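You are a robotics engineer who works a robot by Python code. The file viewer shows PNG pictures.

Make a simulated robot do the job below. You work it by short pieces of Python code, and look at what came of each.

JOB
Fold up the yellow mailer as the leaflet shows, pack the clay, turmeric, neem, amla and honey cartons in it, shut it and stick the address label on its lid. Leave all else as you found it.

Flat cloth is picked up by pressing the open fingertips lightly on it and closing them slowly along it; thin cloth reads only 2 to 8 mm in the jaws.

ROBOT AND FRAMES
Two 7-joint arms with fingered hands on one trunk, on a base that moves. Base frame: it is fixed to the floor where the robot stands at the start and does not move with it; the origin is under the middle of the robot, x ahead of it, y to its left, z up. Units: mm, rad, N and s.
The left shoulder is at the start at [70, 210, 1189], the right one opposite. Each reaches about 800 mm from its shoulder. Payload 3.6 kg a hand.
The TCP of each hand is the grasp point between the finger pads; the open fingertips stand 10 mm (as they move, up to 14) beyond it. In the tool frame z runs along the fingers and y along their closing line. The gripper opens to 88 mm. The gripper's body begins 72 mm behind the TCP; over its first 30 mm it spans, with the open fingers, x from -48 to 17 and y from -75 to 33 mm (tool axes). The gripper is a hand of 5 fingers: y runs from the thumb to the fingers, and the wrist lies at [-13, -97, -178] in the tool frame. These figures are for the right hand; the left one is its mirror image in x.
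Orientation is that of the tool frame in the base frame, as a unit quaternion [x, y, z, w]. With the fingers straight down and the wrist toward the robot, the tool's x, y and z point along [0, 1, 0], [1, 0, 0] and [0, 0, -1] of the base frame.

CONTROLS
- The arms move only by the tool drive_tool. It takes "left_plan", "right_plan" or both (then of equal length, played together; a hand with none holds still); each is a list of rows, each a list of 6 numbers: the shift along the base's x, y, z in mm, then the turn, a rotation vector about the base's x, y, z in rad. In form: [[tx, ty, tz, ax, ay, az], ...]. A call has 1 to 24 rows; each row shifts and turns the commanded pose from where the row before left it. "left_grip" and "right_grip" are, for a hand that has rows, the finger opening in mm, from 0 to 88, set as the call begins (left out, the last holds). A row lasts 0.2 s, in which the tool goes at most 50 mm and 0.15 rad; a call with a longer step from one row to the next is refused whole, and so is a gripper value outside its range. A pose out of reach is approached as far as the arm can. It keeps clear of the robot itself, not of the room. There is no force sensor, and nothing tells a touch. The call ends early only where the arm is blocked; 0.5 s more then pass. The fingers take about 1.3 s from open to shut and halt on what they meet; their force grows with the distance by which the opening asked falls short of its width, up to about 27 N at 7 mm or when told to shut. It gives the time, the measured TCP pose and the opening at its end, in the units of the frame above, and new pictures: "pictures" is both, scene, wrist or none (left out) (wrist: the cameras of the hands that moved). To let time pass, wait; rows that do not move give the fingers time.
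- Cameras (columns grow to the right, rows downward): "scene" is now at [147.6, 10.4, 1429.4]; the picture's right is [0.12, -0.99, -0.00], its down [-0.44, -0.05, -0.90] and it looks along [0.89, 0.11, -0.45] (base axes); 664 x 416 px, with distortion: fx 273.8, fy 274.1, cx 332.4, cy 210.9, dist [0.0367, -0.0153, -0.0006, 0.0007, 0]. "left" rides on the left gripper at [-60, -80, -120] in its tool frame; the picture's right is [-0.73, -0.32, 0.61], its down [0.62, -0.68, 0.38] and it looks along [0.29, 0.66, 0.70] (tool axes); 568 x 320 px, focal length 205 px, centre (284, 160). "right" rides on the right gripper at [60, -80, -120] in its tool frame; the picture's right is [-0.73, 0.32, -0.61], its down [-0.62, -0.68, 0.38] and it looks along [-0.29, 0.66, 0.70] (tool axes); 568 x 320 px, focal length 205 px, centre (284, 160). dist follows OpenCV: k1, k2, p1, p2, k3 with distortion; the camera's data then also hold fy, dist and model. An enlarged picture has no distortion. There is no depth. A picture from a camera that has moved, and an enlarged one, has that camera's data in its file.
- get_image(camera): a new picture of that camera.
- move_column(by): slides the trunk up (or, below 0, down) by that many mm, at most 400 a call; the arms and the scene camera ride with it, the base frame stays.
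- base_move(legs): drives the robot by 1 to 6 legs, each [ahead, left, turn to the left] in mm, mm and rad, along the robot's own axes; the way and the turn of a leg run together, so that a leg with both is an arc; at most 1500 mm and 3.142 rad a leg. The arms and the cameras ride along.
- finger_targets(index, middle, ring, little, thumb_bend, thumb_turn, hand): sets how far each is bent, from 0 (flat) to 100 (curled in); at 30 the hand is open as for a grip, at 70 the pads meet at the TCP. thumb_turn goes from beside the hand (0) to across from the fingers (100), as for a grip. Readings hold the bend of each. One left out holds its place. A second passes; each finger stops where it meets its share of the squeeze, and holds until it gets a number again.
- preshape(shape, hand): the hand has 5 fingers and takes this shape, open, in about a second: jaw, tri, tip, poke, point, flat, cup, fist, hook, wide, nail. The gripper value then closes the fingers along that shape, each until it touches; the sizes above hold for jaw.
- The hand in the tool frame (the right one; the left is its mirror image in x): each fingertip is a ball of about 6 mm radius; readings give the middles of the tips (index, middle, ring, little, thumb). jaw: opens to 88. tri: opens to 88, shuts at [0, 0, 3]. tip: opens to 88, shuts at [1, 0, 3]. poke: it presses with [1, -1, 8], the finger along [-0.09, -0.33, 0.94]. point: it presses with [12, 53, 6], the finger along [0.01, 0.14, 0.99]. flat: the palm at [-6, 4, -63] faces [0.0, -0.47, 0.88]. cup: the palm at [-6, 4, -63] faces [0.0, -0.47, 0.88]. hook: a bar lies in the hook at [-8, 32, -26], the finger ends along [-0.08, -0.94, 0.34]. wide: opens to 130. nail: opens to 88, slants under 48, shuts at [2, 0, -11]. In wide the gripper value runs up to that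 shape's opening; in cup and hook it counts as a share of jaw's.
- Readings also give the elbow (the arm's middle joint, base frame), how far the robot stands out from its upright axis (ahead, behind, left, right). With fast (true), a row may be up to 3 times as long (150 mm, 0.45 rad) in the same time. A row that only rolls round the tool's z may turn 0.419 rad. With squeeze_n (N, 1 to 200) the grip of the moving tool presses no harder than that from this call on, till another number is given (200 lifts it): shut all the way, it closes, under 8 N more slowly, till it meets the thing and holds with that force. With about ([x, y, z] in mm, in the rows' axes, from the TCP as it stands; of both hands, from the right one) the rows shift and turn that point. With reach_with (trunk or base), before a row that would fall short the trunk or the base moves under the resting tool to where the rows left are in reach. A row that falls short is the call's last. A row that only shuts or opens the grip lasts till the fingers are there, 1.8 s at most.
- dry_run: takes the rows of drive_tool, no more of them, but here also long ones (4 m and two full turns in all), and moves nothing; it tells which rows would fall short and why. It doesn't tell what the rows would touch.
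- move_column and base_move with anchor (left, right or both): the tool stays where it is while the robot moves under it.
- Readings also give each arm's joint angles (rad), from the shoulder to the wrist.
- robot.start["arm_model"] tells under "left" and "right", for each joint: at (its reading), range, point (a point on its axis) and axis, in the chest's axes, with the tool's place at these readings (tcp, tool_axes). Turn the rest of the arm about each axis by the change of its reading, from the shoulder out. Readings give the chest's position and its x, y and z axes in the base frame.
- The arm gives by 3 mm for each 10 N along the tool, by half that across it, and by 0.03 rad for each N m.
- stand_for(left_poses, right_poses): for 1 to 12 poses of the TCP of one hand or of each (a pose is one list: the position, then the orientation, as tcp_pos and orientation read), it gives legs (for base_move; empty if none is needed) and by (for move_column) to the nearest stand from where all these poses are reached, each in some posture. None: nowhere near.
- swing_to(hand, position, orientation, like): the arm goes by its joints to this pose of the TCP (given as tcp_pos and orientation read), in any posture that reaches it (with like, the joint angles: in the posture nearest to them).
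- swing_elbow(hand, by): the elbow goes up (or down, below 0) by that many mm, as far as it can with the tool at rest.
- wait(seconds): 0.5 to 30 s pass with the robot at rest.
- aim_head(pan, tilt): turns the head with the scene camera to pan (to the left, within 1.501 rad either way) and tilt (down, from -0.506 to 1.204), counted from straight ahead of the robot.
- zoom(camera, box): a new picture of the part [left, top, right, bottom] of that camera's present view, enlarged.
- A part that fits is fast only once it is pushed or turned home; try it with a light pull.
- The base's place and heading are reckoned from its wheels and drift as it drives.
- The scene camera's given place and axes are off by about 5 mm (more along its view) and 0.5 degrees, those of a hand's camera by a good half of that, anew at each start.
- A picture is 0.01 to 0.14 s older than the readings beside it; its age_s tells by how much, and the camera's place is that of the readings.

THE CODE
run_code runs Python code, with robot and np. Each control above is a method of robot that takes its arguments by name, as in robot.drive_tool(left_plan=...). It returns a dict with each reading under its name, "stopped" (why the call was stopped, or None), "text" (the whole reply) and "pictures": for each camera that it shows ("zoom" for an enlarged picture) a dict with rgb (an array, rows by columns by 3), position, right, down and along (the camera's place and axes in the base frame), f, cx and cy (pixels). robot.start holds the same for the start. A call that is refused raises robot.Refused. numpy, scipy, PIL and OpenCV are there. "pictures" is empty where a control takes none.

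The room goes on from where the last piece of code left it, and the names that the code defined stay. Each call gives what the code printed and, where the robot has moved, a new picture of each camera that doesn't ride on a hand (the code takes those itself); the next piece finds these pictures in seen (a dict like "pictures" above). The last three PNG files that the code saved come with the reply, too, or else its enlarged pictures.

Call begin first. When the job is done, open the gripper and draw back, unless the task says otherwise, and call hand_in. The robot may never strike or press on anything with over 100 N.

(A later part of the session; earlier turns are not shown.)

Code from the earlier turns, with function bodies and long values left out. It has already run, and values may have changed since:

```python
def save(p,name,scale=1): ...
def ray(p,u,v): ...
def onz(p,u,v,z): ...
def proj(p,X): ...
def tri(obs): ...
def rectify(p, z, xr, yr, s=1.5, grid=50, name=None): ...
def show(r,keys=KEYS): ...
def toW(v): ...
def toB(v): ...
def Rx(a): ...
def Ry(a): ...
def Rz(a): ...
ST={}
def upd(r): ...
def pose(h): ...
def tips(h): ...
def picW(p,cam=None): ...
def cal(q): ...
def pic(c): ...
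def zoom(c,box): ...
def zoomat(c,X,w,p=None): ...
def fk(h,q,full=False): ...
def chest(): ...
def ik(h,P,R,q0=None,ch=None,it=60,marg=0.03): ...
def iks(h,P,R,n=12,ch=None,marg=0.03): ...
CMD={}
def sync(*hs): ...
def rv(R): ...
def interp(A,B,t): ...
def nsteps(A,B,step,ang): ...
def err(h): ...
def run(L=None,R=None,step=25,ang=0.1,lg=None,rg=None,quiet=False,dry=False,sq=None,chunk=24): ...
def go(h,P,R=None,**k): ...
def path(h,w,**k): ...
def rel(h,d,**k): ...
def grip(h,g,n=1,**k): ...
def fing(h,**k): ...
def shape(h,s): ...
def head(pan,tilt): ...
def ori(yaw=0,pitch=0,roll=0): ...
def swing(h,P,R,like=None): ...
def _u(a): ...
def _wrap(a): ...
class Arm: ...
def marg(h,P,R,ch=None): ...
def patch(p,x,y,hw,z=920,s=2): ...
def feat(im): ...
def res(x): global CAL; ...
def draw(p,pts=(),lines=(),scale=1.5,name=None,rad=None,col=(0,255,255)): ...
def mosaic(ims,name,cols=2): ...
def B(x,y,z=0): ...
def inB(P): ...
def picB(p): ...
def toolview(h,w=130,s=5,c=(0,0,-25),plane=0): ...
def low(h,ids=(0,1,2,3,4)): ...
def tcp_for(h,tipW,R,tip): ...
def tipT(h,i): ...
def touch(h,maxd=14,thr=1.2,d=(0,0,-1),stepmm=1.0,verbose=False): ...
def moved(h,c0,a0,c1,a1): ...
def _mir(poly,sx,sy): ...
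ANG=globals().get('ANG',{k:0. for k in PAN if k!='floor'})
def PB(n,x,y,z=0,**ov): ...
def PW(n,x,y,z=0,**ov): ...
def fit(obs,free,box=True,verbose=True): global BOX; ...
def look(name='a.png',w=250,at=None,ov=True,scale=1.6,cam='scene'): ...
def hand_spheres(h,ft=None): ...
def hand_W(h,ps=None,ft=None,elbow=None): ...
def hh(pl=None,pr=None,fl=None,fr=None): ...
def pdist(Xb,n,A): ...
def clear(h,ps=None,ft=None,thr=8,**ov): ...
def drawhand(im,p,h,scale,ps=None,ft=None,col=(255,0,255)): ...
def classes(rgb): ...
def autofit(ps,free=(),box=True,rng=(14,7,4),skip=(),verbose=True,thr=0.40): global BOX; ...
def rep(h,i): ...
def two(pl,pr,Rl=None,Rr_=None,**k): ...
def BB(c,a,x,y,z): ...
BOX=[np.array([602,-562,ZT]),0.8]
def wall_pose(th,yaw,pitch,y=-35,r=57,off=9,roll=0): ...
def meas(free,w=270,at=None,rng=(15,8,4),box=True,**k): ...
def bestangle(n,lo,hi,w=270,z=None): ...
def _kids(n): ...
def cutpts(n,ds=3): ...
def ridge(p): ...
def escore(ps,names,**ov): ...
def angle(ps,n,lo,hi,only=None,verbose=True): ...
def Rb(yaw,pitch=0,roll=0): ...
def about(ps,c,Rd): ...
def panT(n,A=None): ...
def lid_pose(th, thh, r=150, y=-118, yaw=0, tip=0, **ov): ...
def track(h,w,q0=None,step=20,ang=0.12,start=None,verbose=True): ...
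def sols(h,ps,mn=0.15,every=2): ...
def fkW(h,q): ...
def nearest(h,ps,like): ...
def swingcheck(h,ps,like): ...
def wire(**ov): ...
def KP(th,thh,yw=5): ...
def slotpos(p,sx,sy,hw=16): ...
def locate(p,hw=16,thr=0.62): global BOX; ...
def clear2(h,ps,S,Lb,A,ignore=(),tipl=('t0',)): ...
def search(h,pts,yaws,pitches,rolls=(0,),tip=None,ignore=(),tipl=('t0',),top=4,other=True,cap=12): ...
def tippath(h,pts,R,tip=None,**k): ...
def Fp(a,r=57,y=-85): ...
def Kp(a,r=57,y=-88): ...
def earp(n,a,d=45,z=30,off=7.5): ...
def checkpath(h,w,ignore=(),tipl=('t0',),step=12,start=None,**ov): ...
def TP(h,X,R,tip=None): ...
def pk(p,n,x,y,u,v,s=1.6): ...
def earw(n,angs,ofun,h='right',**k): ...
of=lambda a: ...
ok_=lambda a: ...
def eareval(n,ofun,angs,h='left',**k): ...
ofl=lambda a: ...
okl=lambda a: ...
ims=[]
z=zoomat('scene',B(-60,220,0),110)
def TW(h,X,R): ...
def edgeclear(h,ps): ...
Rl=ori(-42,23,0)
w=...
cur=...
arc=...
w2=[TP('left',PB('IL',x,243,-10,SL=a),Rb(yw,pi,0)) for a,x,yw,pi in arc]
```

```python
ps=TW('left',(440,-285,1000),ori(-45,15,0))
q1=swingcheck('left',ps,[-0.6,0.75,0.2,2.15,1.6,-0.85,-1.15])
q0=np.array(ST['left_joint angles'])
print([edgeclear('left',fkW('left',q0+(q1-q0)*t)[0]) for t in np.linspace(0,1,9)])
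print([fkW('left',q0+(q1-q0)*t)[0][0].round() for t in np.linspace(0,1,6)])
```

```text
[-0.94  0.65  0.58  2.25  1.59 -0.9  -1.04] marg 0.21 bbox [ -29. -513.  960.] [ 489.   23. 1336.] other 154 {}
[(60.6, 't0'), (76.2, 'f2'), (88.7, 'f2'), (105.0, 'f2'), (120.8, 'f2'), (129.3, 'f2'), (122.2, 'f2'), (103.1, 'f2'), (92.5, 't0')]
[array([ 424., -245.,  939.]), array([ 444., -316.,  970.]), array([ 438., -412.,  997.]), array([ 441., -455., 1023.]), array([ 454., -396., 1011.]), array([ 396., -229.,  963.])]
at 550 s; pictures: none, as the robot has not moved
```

```python
w_=[(np.array([450,-240,1000.]),ori(-50,5,0)),(np.array([520,-230,1120.]),ori(-50,0,0))]
path('left',w_,step=20); print(ST['left_joint angles'],toW(ST['left_elbow']))
ps=(np.array([520,-230,1120.]),ori(-45,15,0))
q1=swingcheck('left',ps,[-0.2,0.9,0.0,2.15,1.5,-1.0,-0.7]); sols('left',ps,0.1,2)
```

```text
left at [ 520.1 -231.  1119.5] err [ 0.1 -1.  -0.5] [-0.1  0.1 -0.3]
[0.738, 1.662, -0.831, 2.176, 1.845, -0.859, -0.452] [ 204.335  -26.315 1330.7  ]
[-0.29  0.95  0.53  2.21  1.57 -1.22 -0.47] marg 0.19 bbox [ 123. -373. 1102.] [ 582.   21. 1376.] other 241 {}
   [ 2.39  1.9  -2.4   2.21 -1.38  0.86  2.63] 0.17 [ 152.  -35. 1239.]
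   [ 1.95  1.8  -2.06  2.21 -1.27  0.7   2.58] 0.3 [ 154.  -27. 1283.]
   [ 1.24  1.77 -1.45  2.21 -1.12  0.55  2.48] 0.3 [ 161.  -25. 1326.]
   [ 0.62  1.83 -0.93  2.21 -0.89  0.42  2.29] 0.3 [ 172.  -29. 1369.]
   [ 0.27  1.94 -0.68  2.21 -0.49  0.32  1.95] 0.3 [ 189.  -39. 1409.]
   [ 0.05  2.06 -0.57  2.21  0.09  0.28  1.41] 0.3 [ 209.  -54. 1445.]
   [-0.1   2.2  -0.53  2.21  0.63  0.34  0.92] 0.3 [ 232.  -74. 1477.]
   [-0.22  2.33 -0.52  2.21  0.97  0.46  0.64] 0.24 [ 259.  -98. 1503.]
   [-0.32  2.46 -0.53  2.21  1.17  0.6   0.48] 0.11 [ 287. -126. 1522.]
   [ 2.39  1.9  -2.4   2.21  1.76 -0.86 -0.51] 0.17 [ 152.  -35. 1239.]
   [ 1.95  1.8  -2.06  2.21  1.87 -0.7  -0.57] 0.3 [ 154.  -27. 1283.]
   [ 1.24  1.77 -1.45  2.21  2.02 -0.55 -0.66] 0.3 [ 161.  -25. 1326.]
   [ 0.62  1.83 -0.93  2.21  2.25 -0.42 -0.85] 0.3 [ 172.  -29. 1369.]
   [ 0.27  1.94 -0.68  2.21  2.65 -0.32 -1.19] 0.22 [ 189.  -39. 1409.]
   [-0.1   2.2  -0.53  2.21 -2.51 -0.34 -2.22] 0.3 [ 232.  -74. 1477.]
   [-0.22  2.33 -0.52  2.21 -2.17 -0.46 -2.51] 0.24 [ 259.  -98. 1503.]
   [-0.32  2.46 -0.53  2.21 -1.97 -0.6  -2.66] 0.11 [ 287. -126. 1522.]
   [2.48 0.24 2.46 2.21 1.53 1.14 0.33] 0.11 [ 388. -240. 1531.]
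   [2.38 0.13 2.39 2.21 1.6  1.3  0.33] 0.12 [ 414. -273. 1517.]
   [-0.27  0.93  0.52  2.21 -1.58  1.25  2.67] 0.16 [ 171.  -77. 1139.]
   [-0.41  1.06  0.56  2.21 -1.51  1.09  2.67] 0.3 [ 160.  -56. 1177.]
   [-0.61  1.18  0.66  2.21 -1.43  0.93  2.65] 0.3 [ 153.  -41. 1218.]
   [-0.94  1.29  0.88  2.21 -1.33  0.78  2.61] 0.21 [ 153.  -30. 1261.]
   [ 2.43  0.18  2.43  2.21 -1.57 -1.22 -2.82] 0.14 [ 402. -256. 1525.]
   [-0.34  0.99  0.54  2.21  1.59 -1.17 -0.47] 0.24 [ 164.  -66. 1158.]
   [-0.5   1.12  0.6   2.21  1.67 -1.01 -0.48] 0.3 [ 156.  -48. 1197.]
   [-0.75  1.24  0.74  2.21  1.76 -0.86 -0.51] 0.3 [ 152.  -35. 1239.]
at 553 s; pictures: scene
```

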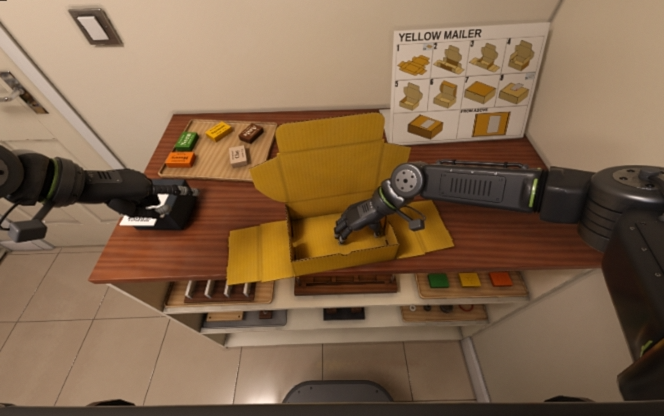

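```python
r=swing('left',*ps,like=q1); print(r['left_joint angles'],toW(r['left_elbow']))
Rl=ori(-45,22,0)
w=[TW('left',(480,-300,1020),ori(-48,18,0)),TW('left',(452,-292,965),Rl),TW('left',(452,-290,899),Rl),TW('left',(487,-322,899),Rl)]
track('left',w)
path('left',w[:3],step=15,ang=0.08); print(ST['left_joint angles'],toW(ST['left_elbow']),tips('left')[0])
```

```text
left swung None (array([-0.487,  0.777, -0.1  ]), array([ 0.124, -0.104,  0.321]))
[-0.326, 0.977, 0.55, 2.224, 1.587, -1.196, -0.464] [ 164.742  -67.739 1149.4  ]
   [ 440. -243.  979.] marg 0.25 jump 0.07 [-0.81  0.79  0.49  2.2   1.64 -0.85 -0.99]
   [ 411. -239.  919.] marg 0.34 jump 0.08 [-0.8   0.55  0.45  2.07  1.69 -0.9  -1.3 ]
   [ 411. -237.  853.] marg 0.37 jump 0.06 [-0.72  0.58  0.28  1.84  1.8  -0.8  -1.53]
   [ 446. -269.  853.] marg 0.47 jump 0.05 [-0.6   0.57  0.17  1.86  1.65 -0.75 -1.38]
left at [ 411.2 -236.7  853. ] err [-0.3  0.6 -0.4] [-0.1 -0.2 -0.2]
[-0.654, 0.401, 0.398, 1.836, 1.646, -0.997, -1.51] [  42.24  -199.413 1073.2  ] [ 451.409 -289.471  898.849]
at 560 s; pictures: scene
```

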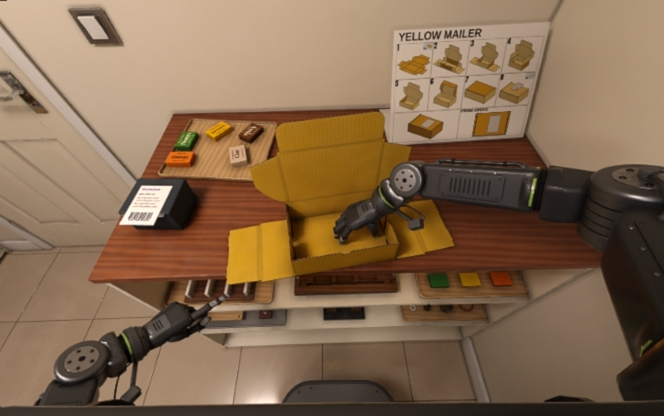

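```python
path('left',w[3:],step=8); print(tips('left')[0])
ims=[draw(zoomat('scene',B(-60,220,0),150),lines=wire(),scale=1)]
arc=[(0,-61,-55,22),(12,-61,-55,22),(25,-54,-60,21),(40,-42,-66,20),(55,-28,-75,17),(70,-15,-82,14),(85,-8,-85,12),(92,-8,-85,12)]
w2=[TP('left',PB('IL',x,243,-10,SL=a),Rb(yw,pi,0)) for a,x,yw,pi in arc]
path('left',w2[:4],step=9,ang=0.06); print(ST['left_joint angles'],err('right'),tipT('left',0))
ANG['SL']=40; z=zoomat('scene',B(0,150,40),220); angle(z,'SL',15,60,only=['SL']); angle(z,'PL',-10,30,only=['IL']); ims.append(draw(z,lines=wire(),scale=1)); mosaic(ims,'a.png')
```

```text
left at [ 447.2 -267.8  854.1] err [0.7 1.5 0.7] [-0.1 -0.  -0.1]
[ 487.562 -320.498  899.766]
left at [ 481.7 -279.5  952. ] err [ 1.8 -0.7  0.7] [ 0.1 -0.2  0.3]
[-0.447, 0.625, 0.288, 2.053, 1.524, -1.1, -1.086] (array([ 1.26 , -0.158,  7.   ]), array([ 1.303, -0.204, -0.24 ])) [-18.   79.8 -21.4]
SL 40.0 score 0.15 med 0.06
PL 9.0 score 0.10 med 0.02
at 566 s; pictures: scene, a.png
```

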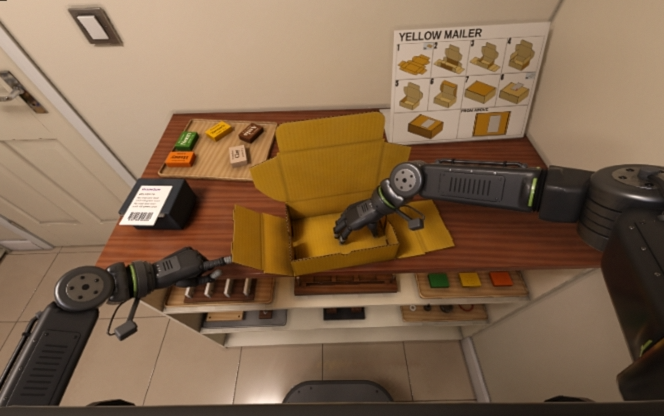

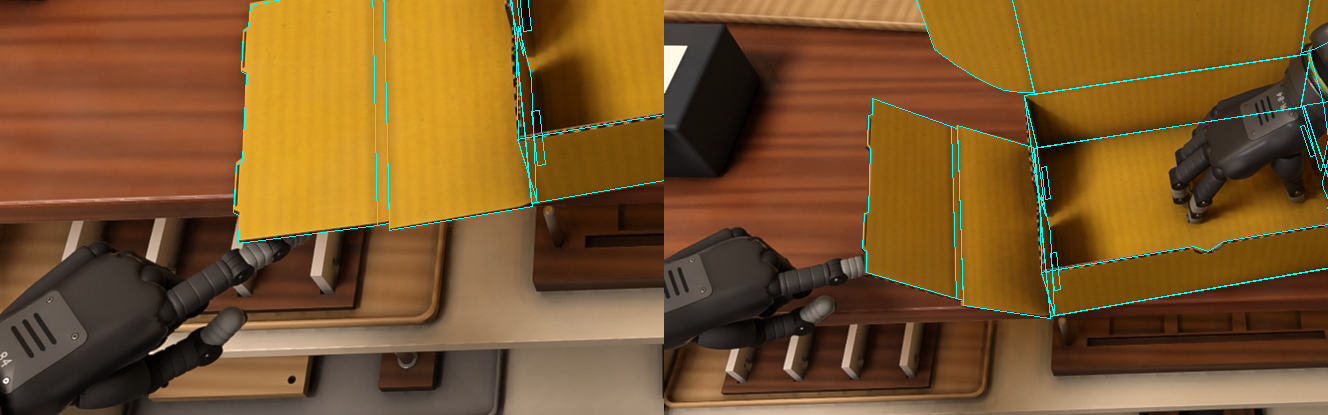

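```python
path('left',w2[4:6],step=9,ang=0.06)
z=zoomat('scene',B(0,130,60),220); angle(z,'SL',50,90,only=['SL']); angle(z,'PL',-10,30,only=['IL']); ims=[draw(z,lines=wire(),scale=1)]
path('left',w2[6:],step=7,ang=0.06); print(ST['left_joint angles'],err('right'),tipT('left',0))
z=zoomat('scene',B(0,120,60),220); angle(z,'SL',70,100,only=['SL']); angle(z,'PL',-10,30,only=['IL']); ims.append(draw(z,lines=wire(),scale=1)); mosaic(ims,'a.png')
draw(pic('right'),lines=wire(),scale=1.8,name='b.png')
```

```text
left at [ 531.5 -313.8 1000.3] err [-0.1 -0.4  0.5] [-0.1  0.1 -0.2]
SL 66.0 score 0.11 med 0.05
PL 10.0 score 0.11 med 0.04
left at [ 550.5 -356.2 1013.4] err [ 0.8 -0.  -0.1] [ 0.   0.1 -0.1]
[0.234, 0.871, -0.318, 1.976, 1.543, -1.201, -0.834] (array([ 1.26 , -0.158,  7.   ]), array([ 1.188, -0.195, -0.241])) [-12.7  84.7 -25.2]
SL 92.0 score 0.22 med 0.07
PL 3.0 score 0.22 med 0.04
at 571 s; pictures: scene, a.png, b.png
```

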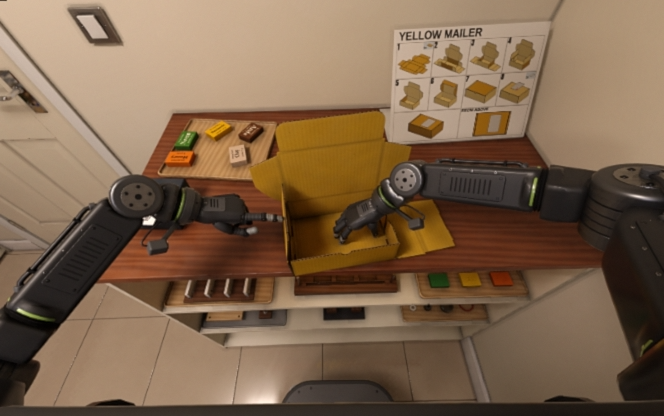

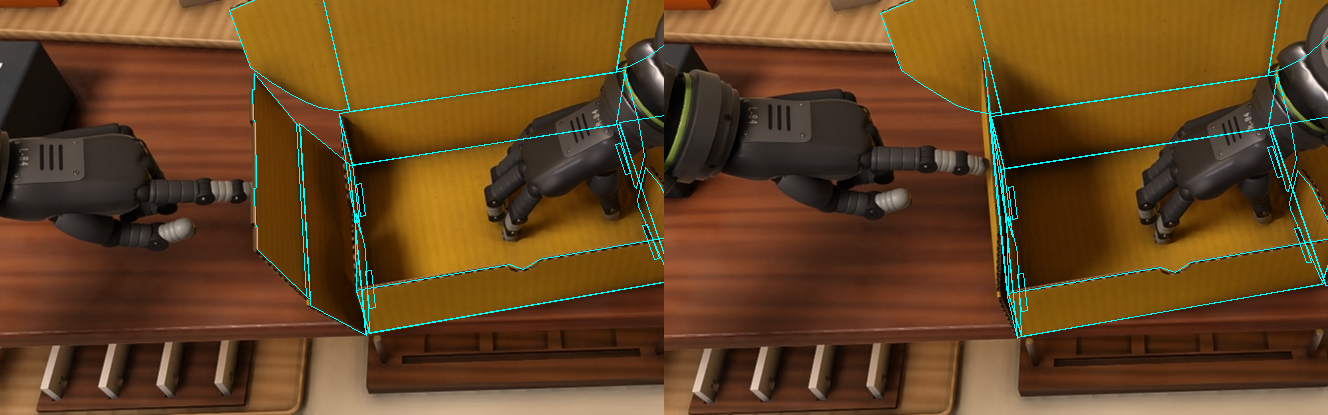

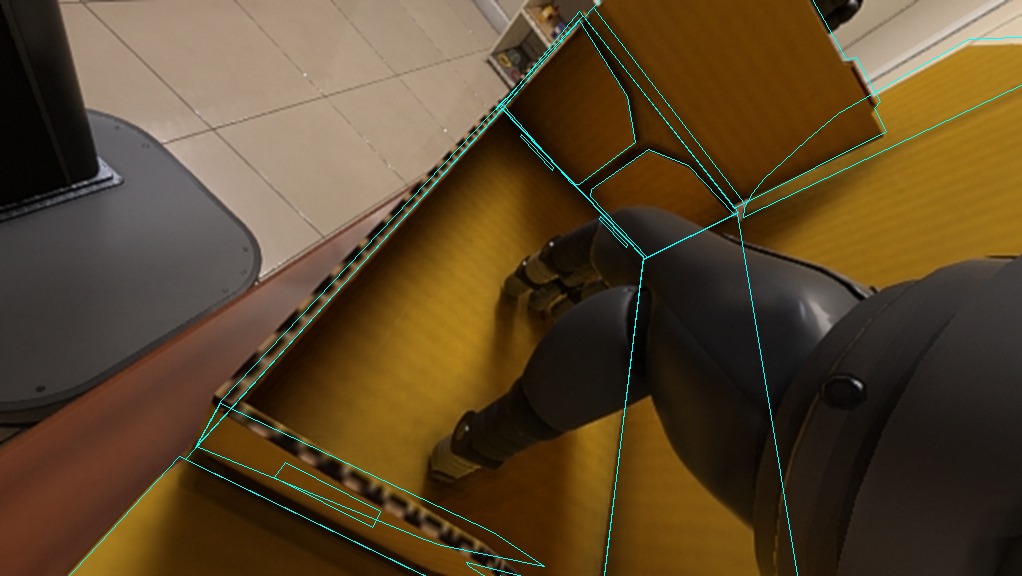

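```python
w=[TP('left',PB('IL',-8,243,-10,SL=a),Rb(-85,12,0)) for a in(75,55)]
w.append((w[-1][0]+Rz(BOX[1])@[0,35,20],Rb(-88,25,0)))
path('left',w,step=14)
shape('left','jaw'); grip('left',58,quiet=True); robot.wait(seconds=0.5); s=pic('scene'); print(ST['left_fingertips'],ST['left_grip_width'])
z=zoomat('scene',B(0,130,60),240); angle(z,'SL',40,90,only=['SL']); angle(z,'PL',-10,30,only=['IL']); draw(z,lines=wire(),scale=1.6,name='a.png')
def roll_pose(side,phi,r=52,g=58,pitch=None,S=90,x=0,ty=127.0):
    n='L' if side>0 else 'R'; h='left' if side>0 else 'right'
    f=PB('I'+n,x,side*(196+r),-7.5,**{'S'+n:S,'P'+n:phi/2,'I'+n:phi/2}); sp=g+12
    if pitch is None:
        dy=ty-abs(f[1]); pitch=np.degrees(np.arccos(min(1,dy/sp)))
    R=Rb(-90*side,pitch,0); tip=np.array([side*8.6,sp/2,3.0])
    return (B(*f)-R@tip,R),pitch
for phi,r,pi,S_ in[(0,52,38,50),(0,52,40,90),(30,52,42,90),(60,52,None,90),(90,52,None,90),(110,52,None,90),(125,54,None,90)]:
    ps,p_=roll_pose(1,phi,r,pitch=pi,S=S_); T=inB(np.array(ST['left_fingertips'])@ps[1].T+ps[0])
    print(phi,round(p_),T[1].round(),T[4].round(),round(marg('left',*ps),2),clear('left',ps,SL=S_,PL=phi/2,IL=phi/2,thr=6),hh(pl=ps))
```

```text
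left at [ 535.1 -244.5  999.4] err [0.5 0.6 1.2] [-0.3 -0.1  0.3]
[[-5.0, 35.6, 2.5], [9.5, 34.8, 3.7], [23.7, 35.9, 0.0], [36.1, 36.7, -11.6], [-0.7, -34.7, 3.3]] 57.1
SL 53.0 score 0.14 med 0.06
PL 2.0 score 0.12 med 0.03
0 38 [  1. 207.  94.] [ -9. 262.  51.] 0.52 {'IL': (-5.4, 'f0')} (192.5, 't1', 'f1')
0 40 [  1. 126. 129.] [ -9. 179.  84.] 0.71 {'IL': (0.3, 'f1')} (132.5, 't1', 'f1')
30 42 [  1.  97. 125.] [ -9. 149.  79.] 0.72 {'IL': (0.9, 't1')} (107.5, 't1', 'f1')
60 41 [  1.  74. 109.] [ -9. 127.  63.] 0.75 {'SL': (1.6, 't4'), 'PL': (5.1, 't4'), 'IL': (0.8, 't1')} (78.8, 't1', 'f1')
90 22 [ 1. 62. 83.] [ -9. 127.  56.] 0.66 {'SL': (1.6, 't4'), 'IL': (0.8, 't1')} (54.0, 't1', 'f1')
110 22 [ 1. 62. 63.] [ -9. 127.  38.] 0.7 {'SL': (1.6, 't4'), 'IL': (0.8, 't1')} (44.9, 't1', 'f1')
125 27 [ 1. 65. 49.] [ -9. 127.  18.] 0.77 {'SL': (1.6, 't4'), 'IL': (1.0, 't1')} (42.9, 't1', 'f1')
at 576 s; pictures: scene, a.png
```

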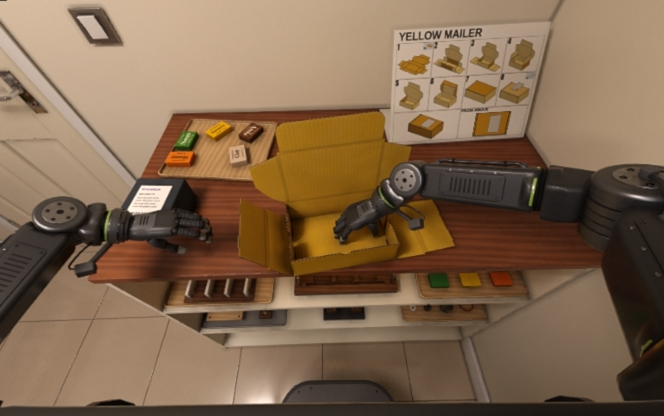

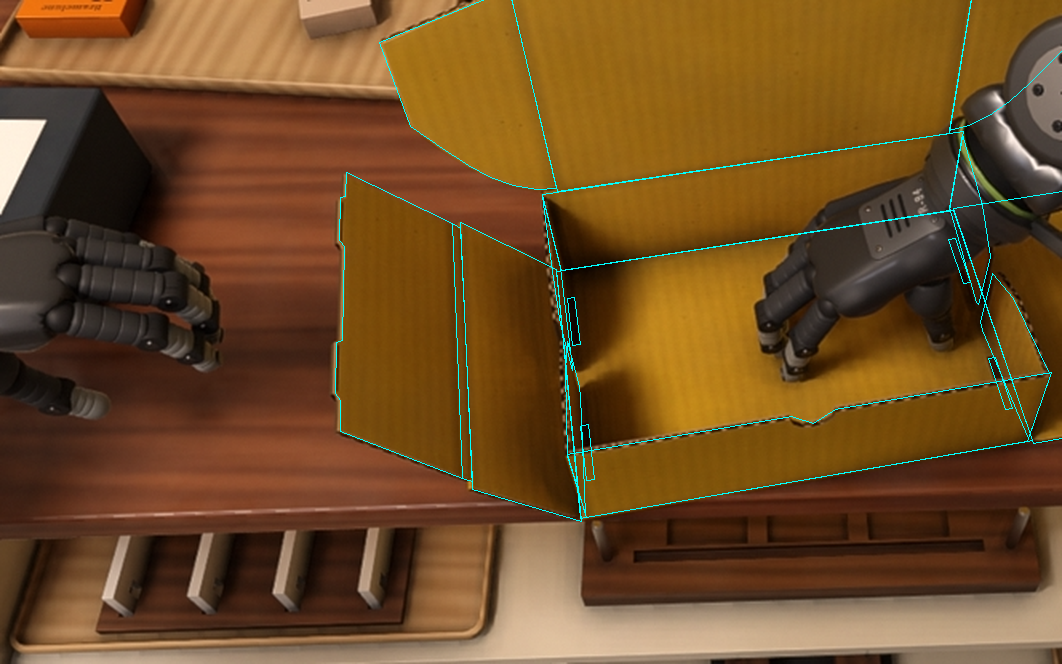

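```python
def RP(side,*a,**k): return roll_pose(side,*a,**k)[0]
w=[RP(1,0,50,pitch=38,S=44),RP(1,0,50,pitch=38,S=65),RP(1,0,50,pitch=40,S=80),RP(1,0,50,pitch=40,S=91),RP(1,20,50,pitch=42),RP(1,40,50,pitch=42),RP(1,60,50,pitch=40)]
checkpath('left',w[:1]); track('left',w)
path('left',w,step=10,ang=0.06); print(err('right'),ST['left_fingertips'])
def phifit(ps,n,lo,hi):
    ps=ps if isinstance(ps,list) else [ps]; aa=np.arange(lo,hi+.1,1.5); sc=[escore(ps,['I'+n],**{'P'+n:a/2,'I'+n:a/2}) for a in aa]; a=aa[np.argmax(sc)]; ANG['P'+n]=ANG['I'+n]=a/2; print('phi',a,round(max(sc),2),round(np.median(sc),2))
ANG['SL']=91
z=zoomat('scene',B(0,100,60),200); pr=pic('right'); phifit([z,pr],'L',20,100); ims=[draw(z,lines=wire(),scale=1),draw(pr,lines=wire(),scale=1.17)]
path('left',[RP(1,72,51),RP(1,84,52)],step=6,ang=0.06)
z=zoomat('scene',B(0,100,60),200); pr=pic('right'); phifit([z,pr],'L',40,120); ims+=[draw(z,lines=wire(),scale=1),draw(pr,lines=wire(),scale=1.17)]
mosaic(ims,'a.png')
```

```text
((11.8, 'IL', 'f1'), 198, 0.49)
   [ 539. -310.  986.] marg 0.18 jump 0.06 [ 0.08  0.93 -0.29  1.6   2.26 -1.18 -1.6 ]
   [ 545. -346. 1015.] marg 0.30 jump 0.07 [ 0.15  0.95 -0.36  1.73  2.24 -1.07 -1.49]
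   [ 550. -377. 1026.] marg 0.38 jump 0.03 [ 0.19  0.91 -0.41  1.77  2.22 -1.01 -1.44]
   [ 555. -401. 1030.] marg 0.43 jump 0.03 [ 0.23  0.88 -0.46  1.8   2.16 -0.96 -1.38]
   [ 557. -418. 1028.] marg 0.48 jump 0.04 [ 0.26  0.85 -0.5   1.79  2.18 -0.93 -1.4 ]
   [ 560. -435. 1021.] marg 0.51 jump 0.04 [ 0.28  0.81 -0.54  1.78  2.14 -0.9  -1.39]
   [ 563. -448. 1010.] marg 0.53 jump 0.08 [ 0.3   0.78 -0.58  1.77  2.06 -0.89 -1.35]
left at [ 563.2 -448.2 1011.4] err [ 0.6 -0.1  1.2] [-0.2 -0.1  0.1]
(array([ 1.197, -0.032,  7.   ]), array([ 1.188, -0.195, -0.241])) [[-5.1, 34.5, 3.2], [11.1, 34.1, 2.9], [23.7, 35.9, 0.0], [36.1, 36.7, -11.6], [-0.7, -34.7, 3.3]]
phi 59.0 0.27 0.1
left at [ 562.9 -454.1  999.8] err [-1.   2.   0.8] [0.1 0.1 0. ]
phi 83.5 0.29 0.1
at 584 s; pictures: scene, a.png
```

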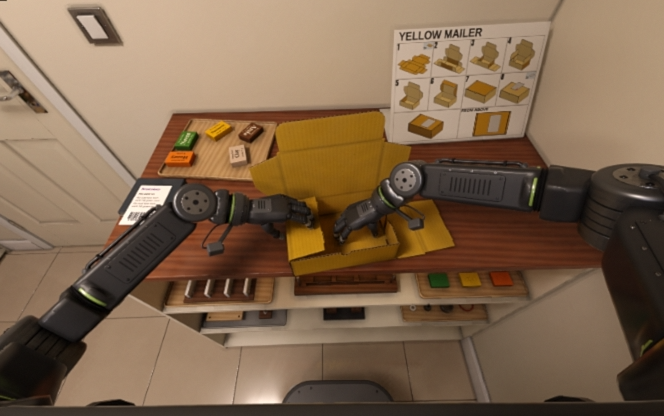

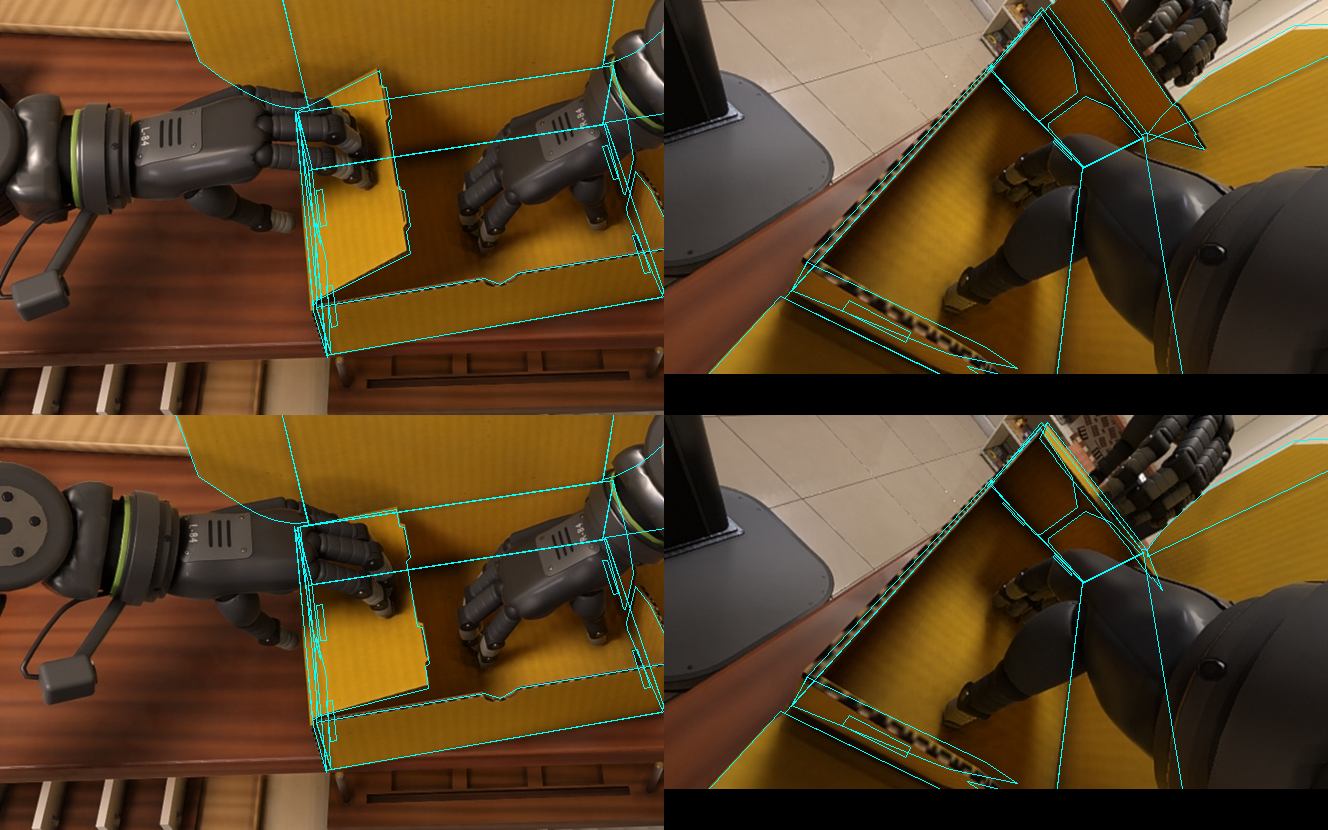

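```python
path('left',[RP(1,95,52,pitch=20),RP(1,105,52,pitch=15),RP(1,115,52,pitch=10)],step=5,ang=0.05); print(inB(tips('left')).round(),err('right'))
z=zoomat('scene',B(0,100,50),170); pr=pic('right'); phifit([z,pr],'L',80,140); angle(z,'F',80,100,only=['F']); draw(z,lines=wire(),scale=1.6,name='a.png'); draw(zoomat('right',B(0,100,50),260),lines=wire(),scale=1.8,name='b.png')
```

```text
left at [ 564.3 -453.7  979.5] err [0.6 0.8 0.9] [-0.4 -0.2  0.1]
[[-13.  64.  60.]
 [  1.  65.  61.]
 [ 16.  64.  64.]
 [ 28.  65.  75.]
 [ -9. 132.  48.]] (array([ 1.229, -0.253,  7.   ]), array([ 1.188, -0.195, -0.241]))
phi 113.0 0.21 0.13
F 91.0 score 0.23 med 0.02
at 586 s; pictures: scene, a.png, b.png
```

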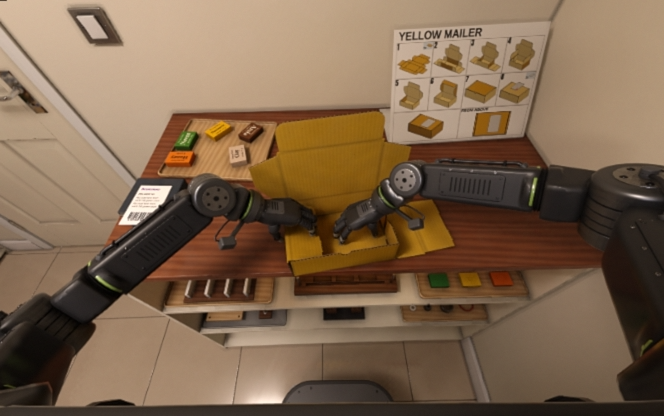

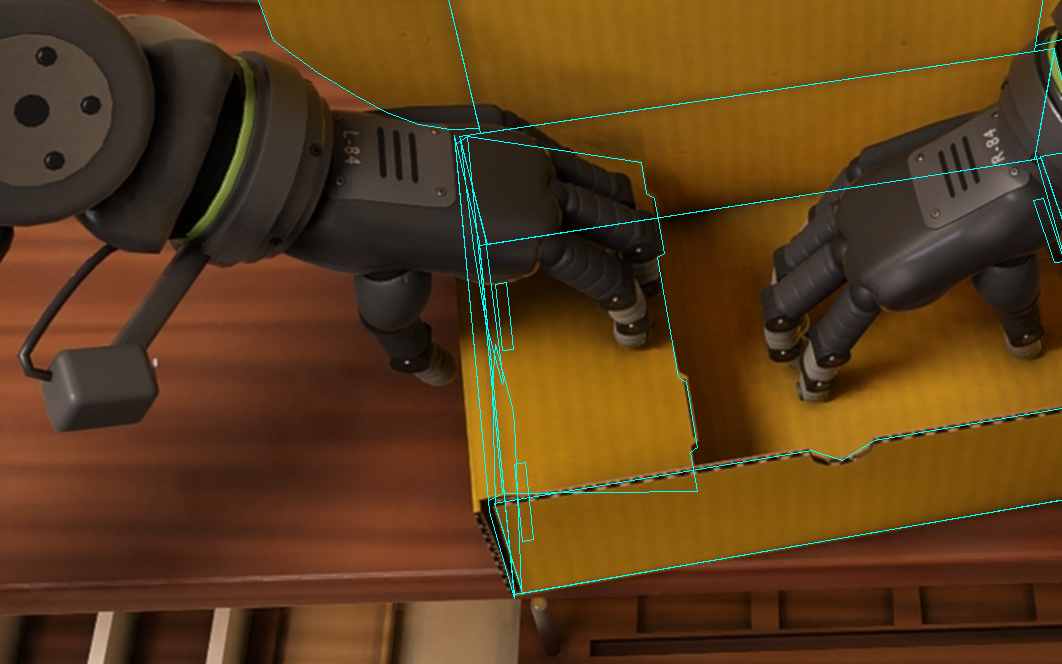

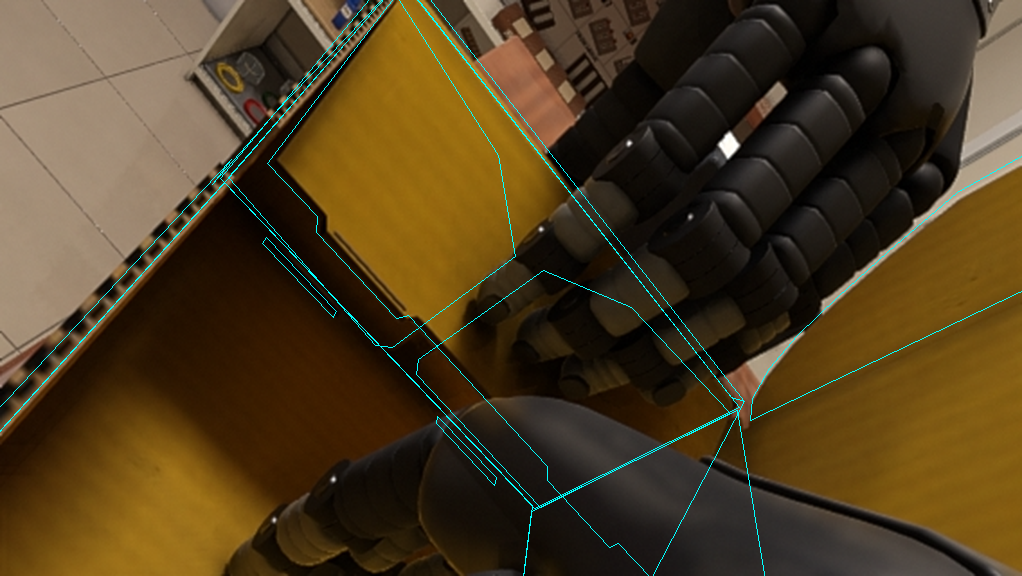

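```python
def pinch_pose(side,g,zc,pitch=0,ty=127.0,x=-8.6):
    R=Rb(-90*side,pitch,0); th=np.array([0,-(g+12)/2,3.0]); return (B(x,side*ty,zc)-R@th,R)
for g,zc,pi in[(50,46,4),(40,38,0),(30,33,-2),(20,30,-2)]:
    ps=pinch_pose(1,g,zc,pi); path('left',[ps],step=4,ang=0.05,quiet=True); grip('left',g,quiet=True); T=inB(tips('left')); print(g,ST['left_grip_width'],T[1].round(1),T[4].round(1),err('left')[1].round(1))
ANG.update(PL=80,IL=80)
z=zoomat('scene',B(0,100,40),170); draw(z,lines=wire(),scale=1.6,name='a.png'); save(zoomat('right',B(-20,100,20),200),'b.png',1.8); save(pic('left'),'c.png',1.8)
```

```text
50 45.6 [ 0.6 66.2 49.5] [ -8.9 126.2  45.7] [-0.3 -0.2  0.1]
40 37.3 [ 0.7 75.4 36.5] [ -8.  125.4  38.7] [-0.1  0.2  0.1]
30 30.8 [-0.3 86.1 32.3] [-10.  126.4  33.9] [-0.1 -0.4 -0.1]
20 22.0 [ 1.3 91.4 29. ] [ -8.7 122.3  32. ] [-0.2 -0.2 -0. ]
at 596 s; pictures: scene, a.png, b.png, c.png
```

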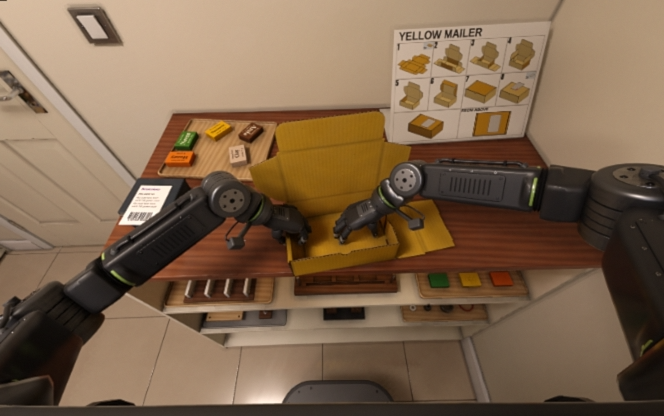

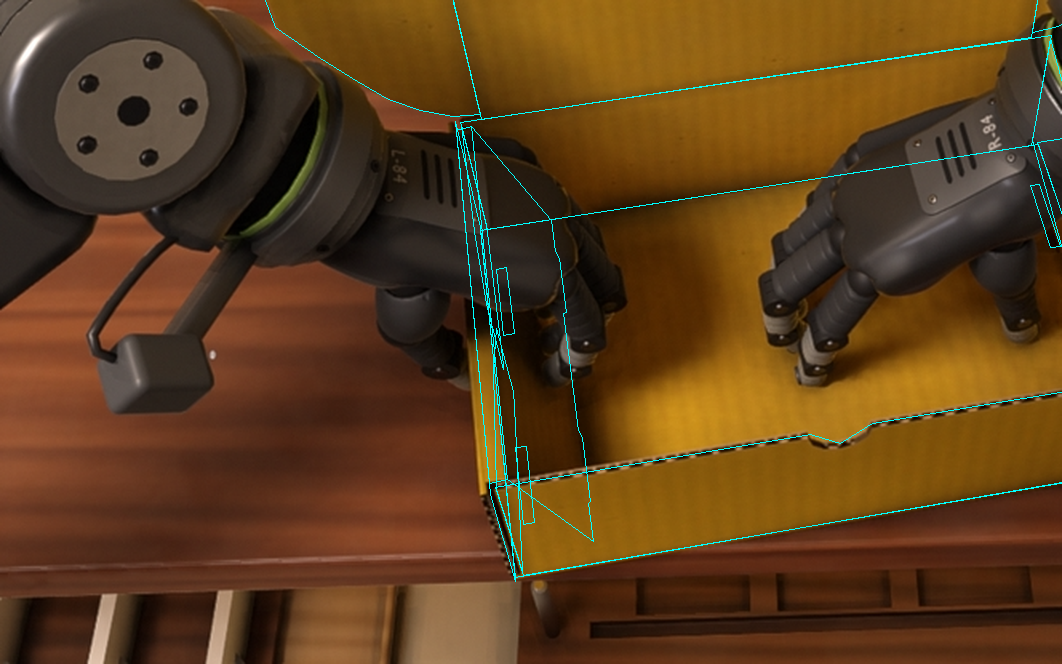

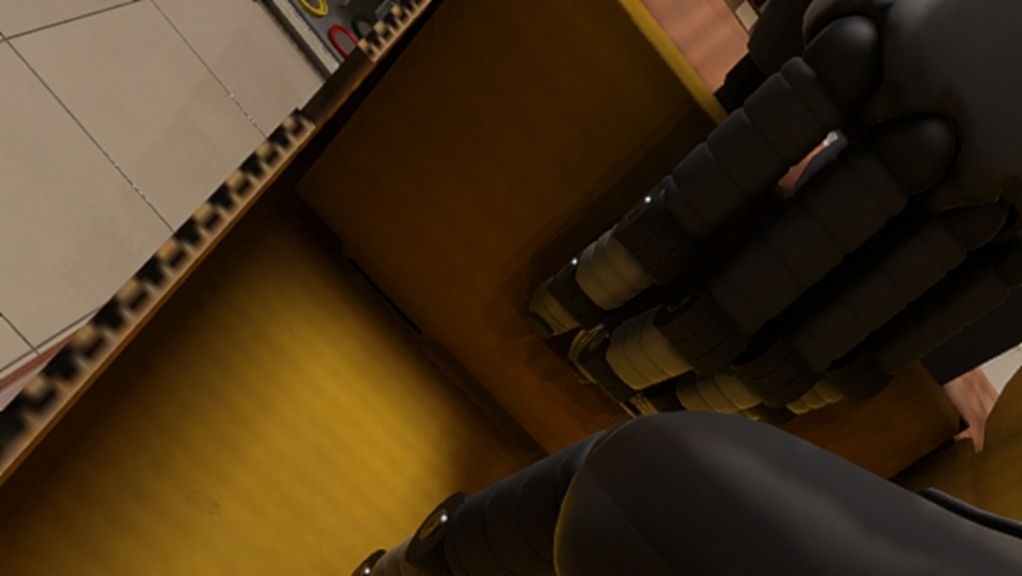

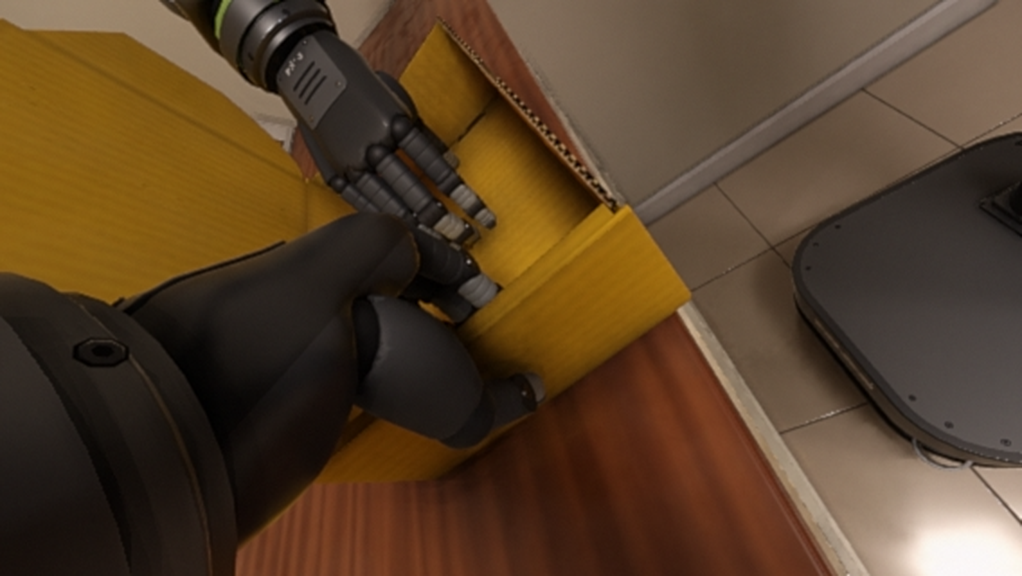

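```python
def gam(p,name,g=0.55,scale=1.8,lines=()):
    q=dict(p); q['rgb']=(255*(p['rgb']/255.)**g).astype('u1'); return draw(q,lines=lines,scale=scale,name=name)
ps=pinch_pose(1,10,28,-2,ty=126); path('left',[ps],step=3,quiet=True); grip('left',10,quiet=True); T=inB(tips('left')); print(ST['left_grip_width'],T[1].round(1),T[4].round(1),err('left')[1].round(1))
ims=[gam(zoomat('right',B(-30,108,10),140),None,scale=1.15)]
grip('left',0,quiet=True); robot.wait(seconds=0.5); s=pic('scene'); T=inB(tips('left')); print(ST['left_grip_width'],T.round(1),err('left')[1].round(1))
ims.append(gam(zoomat('right',B(-30,108,10),140),None,scale=1.15)); mosaic(ims,'a.png')
ANG.update(PL=90,IL=90,SL=90)
z=zoomat('scene',B(0,100,40),170); draw(z,lines=wire(),scale=1.6,name='b.png')
```

```text
20.0 [ 3.  96.6 29. ] [ -7.3 124.3  32.4] [-0.6 -0.4 -0.1]
19.2 [[-12.8  99.1  28.6]
 [  2.8  98.8  29.7]
 [ 15.9  98.7  32.7]
 [ 27.5  99.7  43.2]
 [ -7.3 124.7  32.2]] [-0.5 -0.4 -0.2]
at 601 s; pictures: scene, a.png, b.png
```

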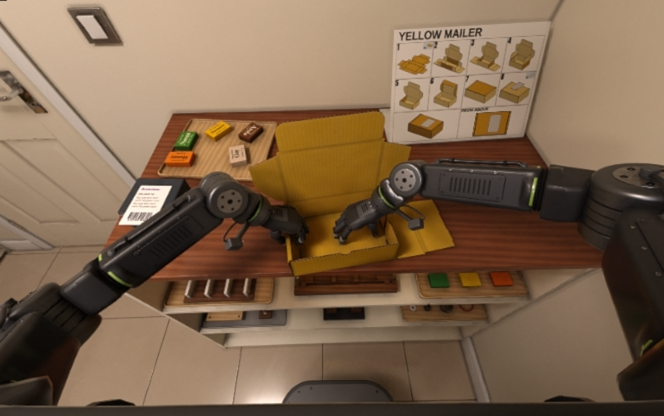

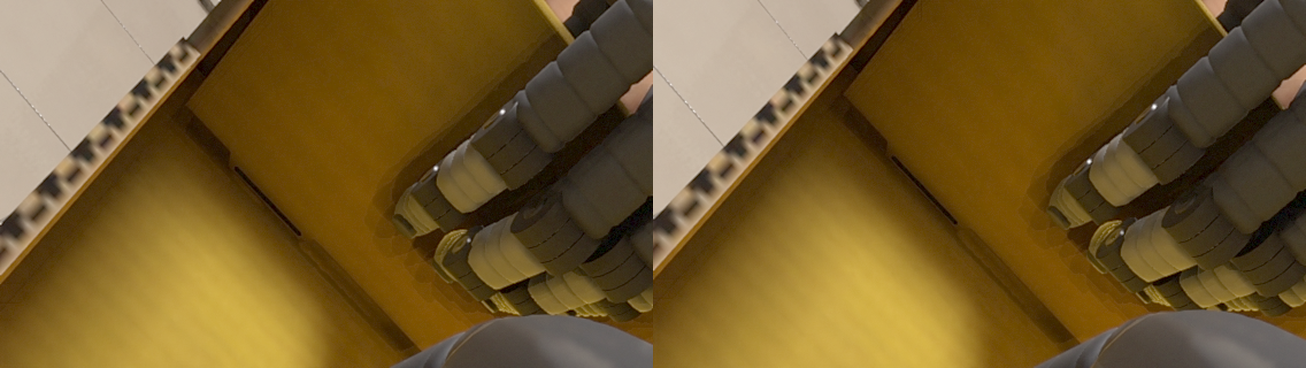

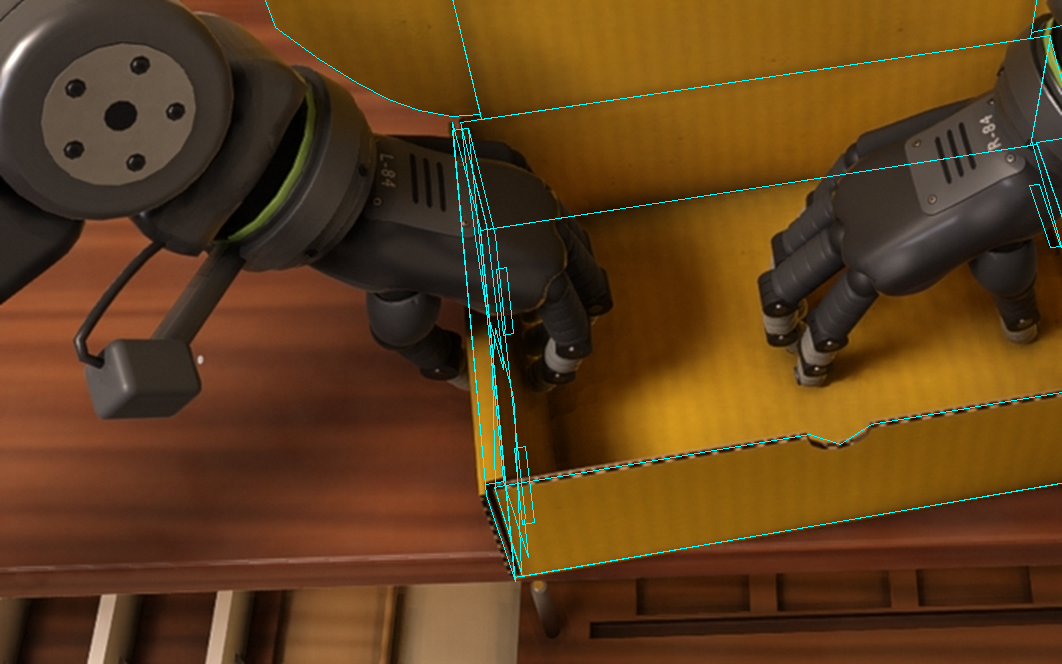

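```python
ANG.update(PL=85,IL=85)
zz=zoomat('right',B(-45,103,3),70); gam(zz,'a.png',0.5,1.8)
zz=zoomat('right',B(-30,103,25),170); gam(zz,'b.png',0.5,1.8,lines=wire())
zz=zoomat('scene',B(-70,112,50),60); gam(zz,'c.png',0.6,1.5,lines=[])
print(ST['left_bend'])
```

```text
[61.0, 61.0, 61.0, 64.0, 63.0, 100.0]
at 603 s; pictures: a.png, b.png, c.png
```

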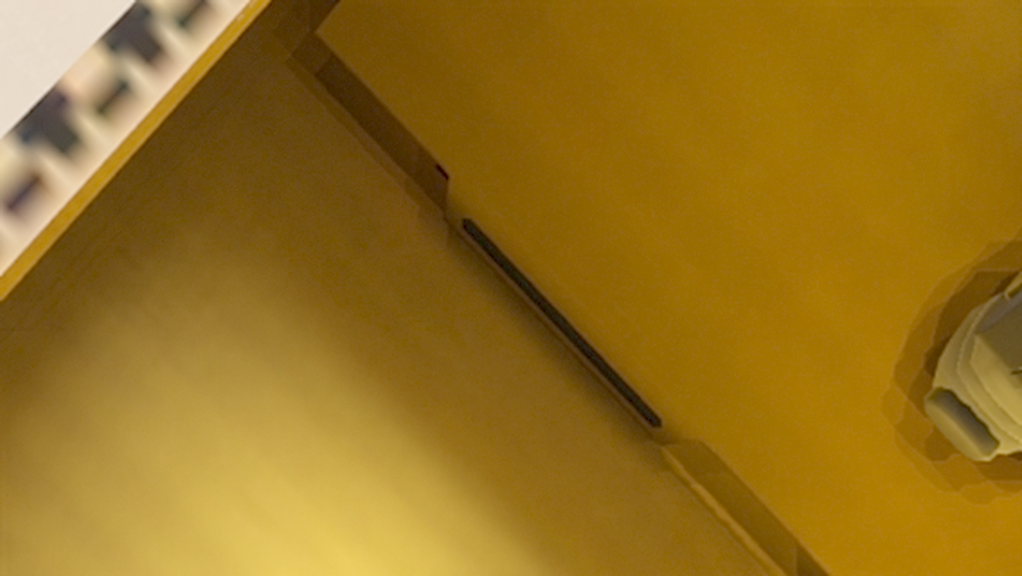

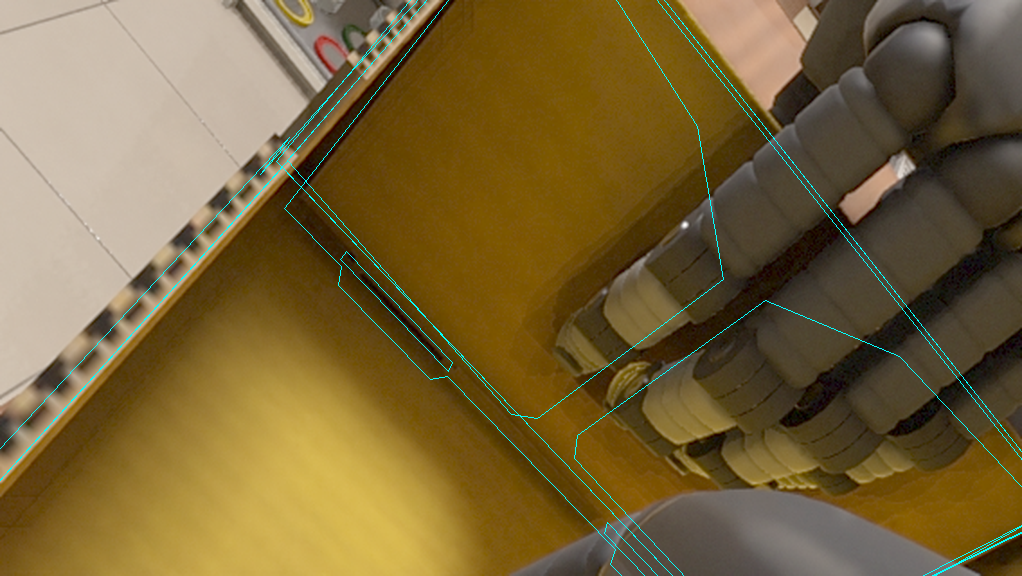

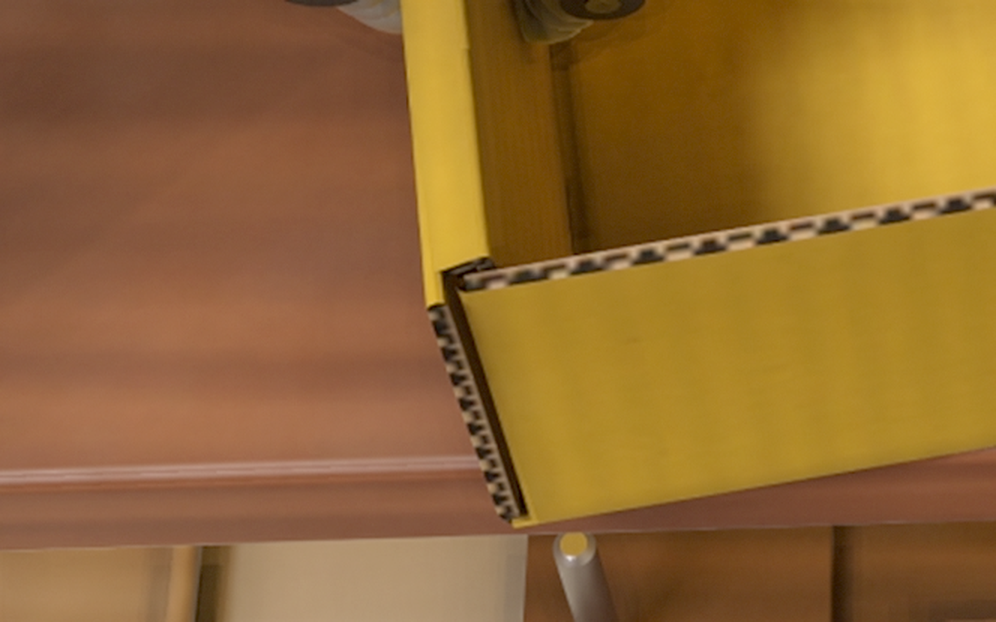

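```python
ps=pinch_pose(1,26,30,-2,ty=127); path('left',[ps],step=3,quiet=True,lg=26); grip('left',26,quiet=True)
ps=pinch_pose(1,28,12,0,ty=127.5); path('left',[ps],step=3,quiet=True); T=inB(tips('left')); print(ST['left_grip_width'],T[1].round(1),T[4].round(1),err('left')[1].round(1))
for g in(16,8,0):
    ps=pinch_pose(1,max(g,9),12,0,ty=126.5); path('left',[ps],step=3,quiet=True); grip('left',g,quiet=True); robot.wait(seconds=0.5); s=pic('scene'); T=inB(tips('left')); print(g,ST['left_grip_width'],T[1].round(1),T[4].round(1),err('left')[1].round(1),ST['left_bend'])
zz=zoomat('right',B(-45,103,3),70); gam(zz,'a.png',0.5,1.8)
zz=zoomat('scene',B(-70,112,50),60); gam(zz,'c.png',0.6,1.5,lines=[])
```

```text
24.4 [ 0.1 98.1 13.8] [ -9.2 124.4  15.1] [ 0.2 -0.1 -0.3]
16 15.8 [  0.6 102.4  11.8] [ -9.9 122.8  13.4] [ 0.  -0.  -0.2] [66.0, 66.0, 64.0, 66.0, 64.0, 100.0]
8 10.9 [  0.8 108.5  13.2] [ -9.  124.7  14.1] [-0.  -0.2 -0.3] [68.0, 66.0, 66.0, 67.0, 67.0, 100.0]
0 7.0 [  0.1 105.2  12.9] [ -9.2 122.4  13.2] [-0.  -0.2 -0.3] [67.0, 68.0, 67.0, 68.0, 68.0, 100.0]
at 614 s; pictures: scene, a.png, c.png
```

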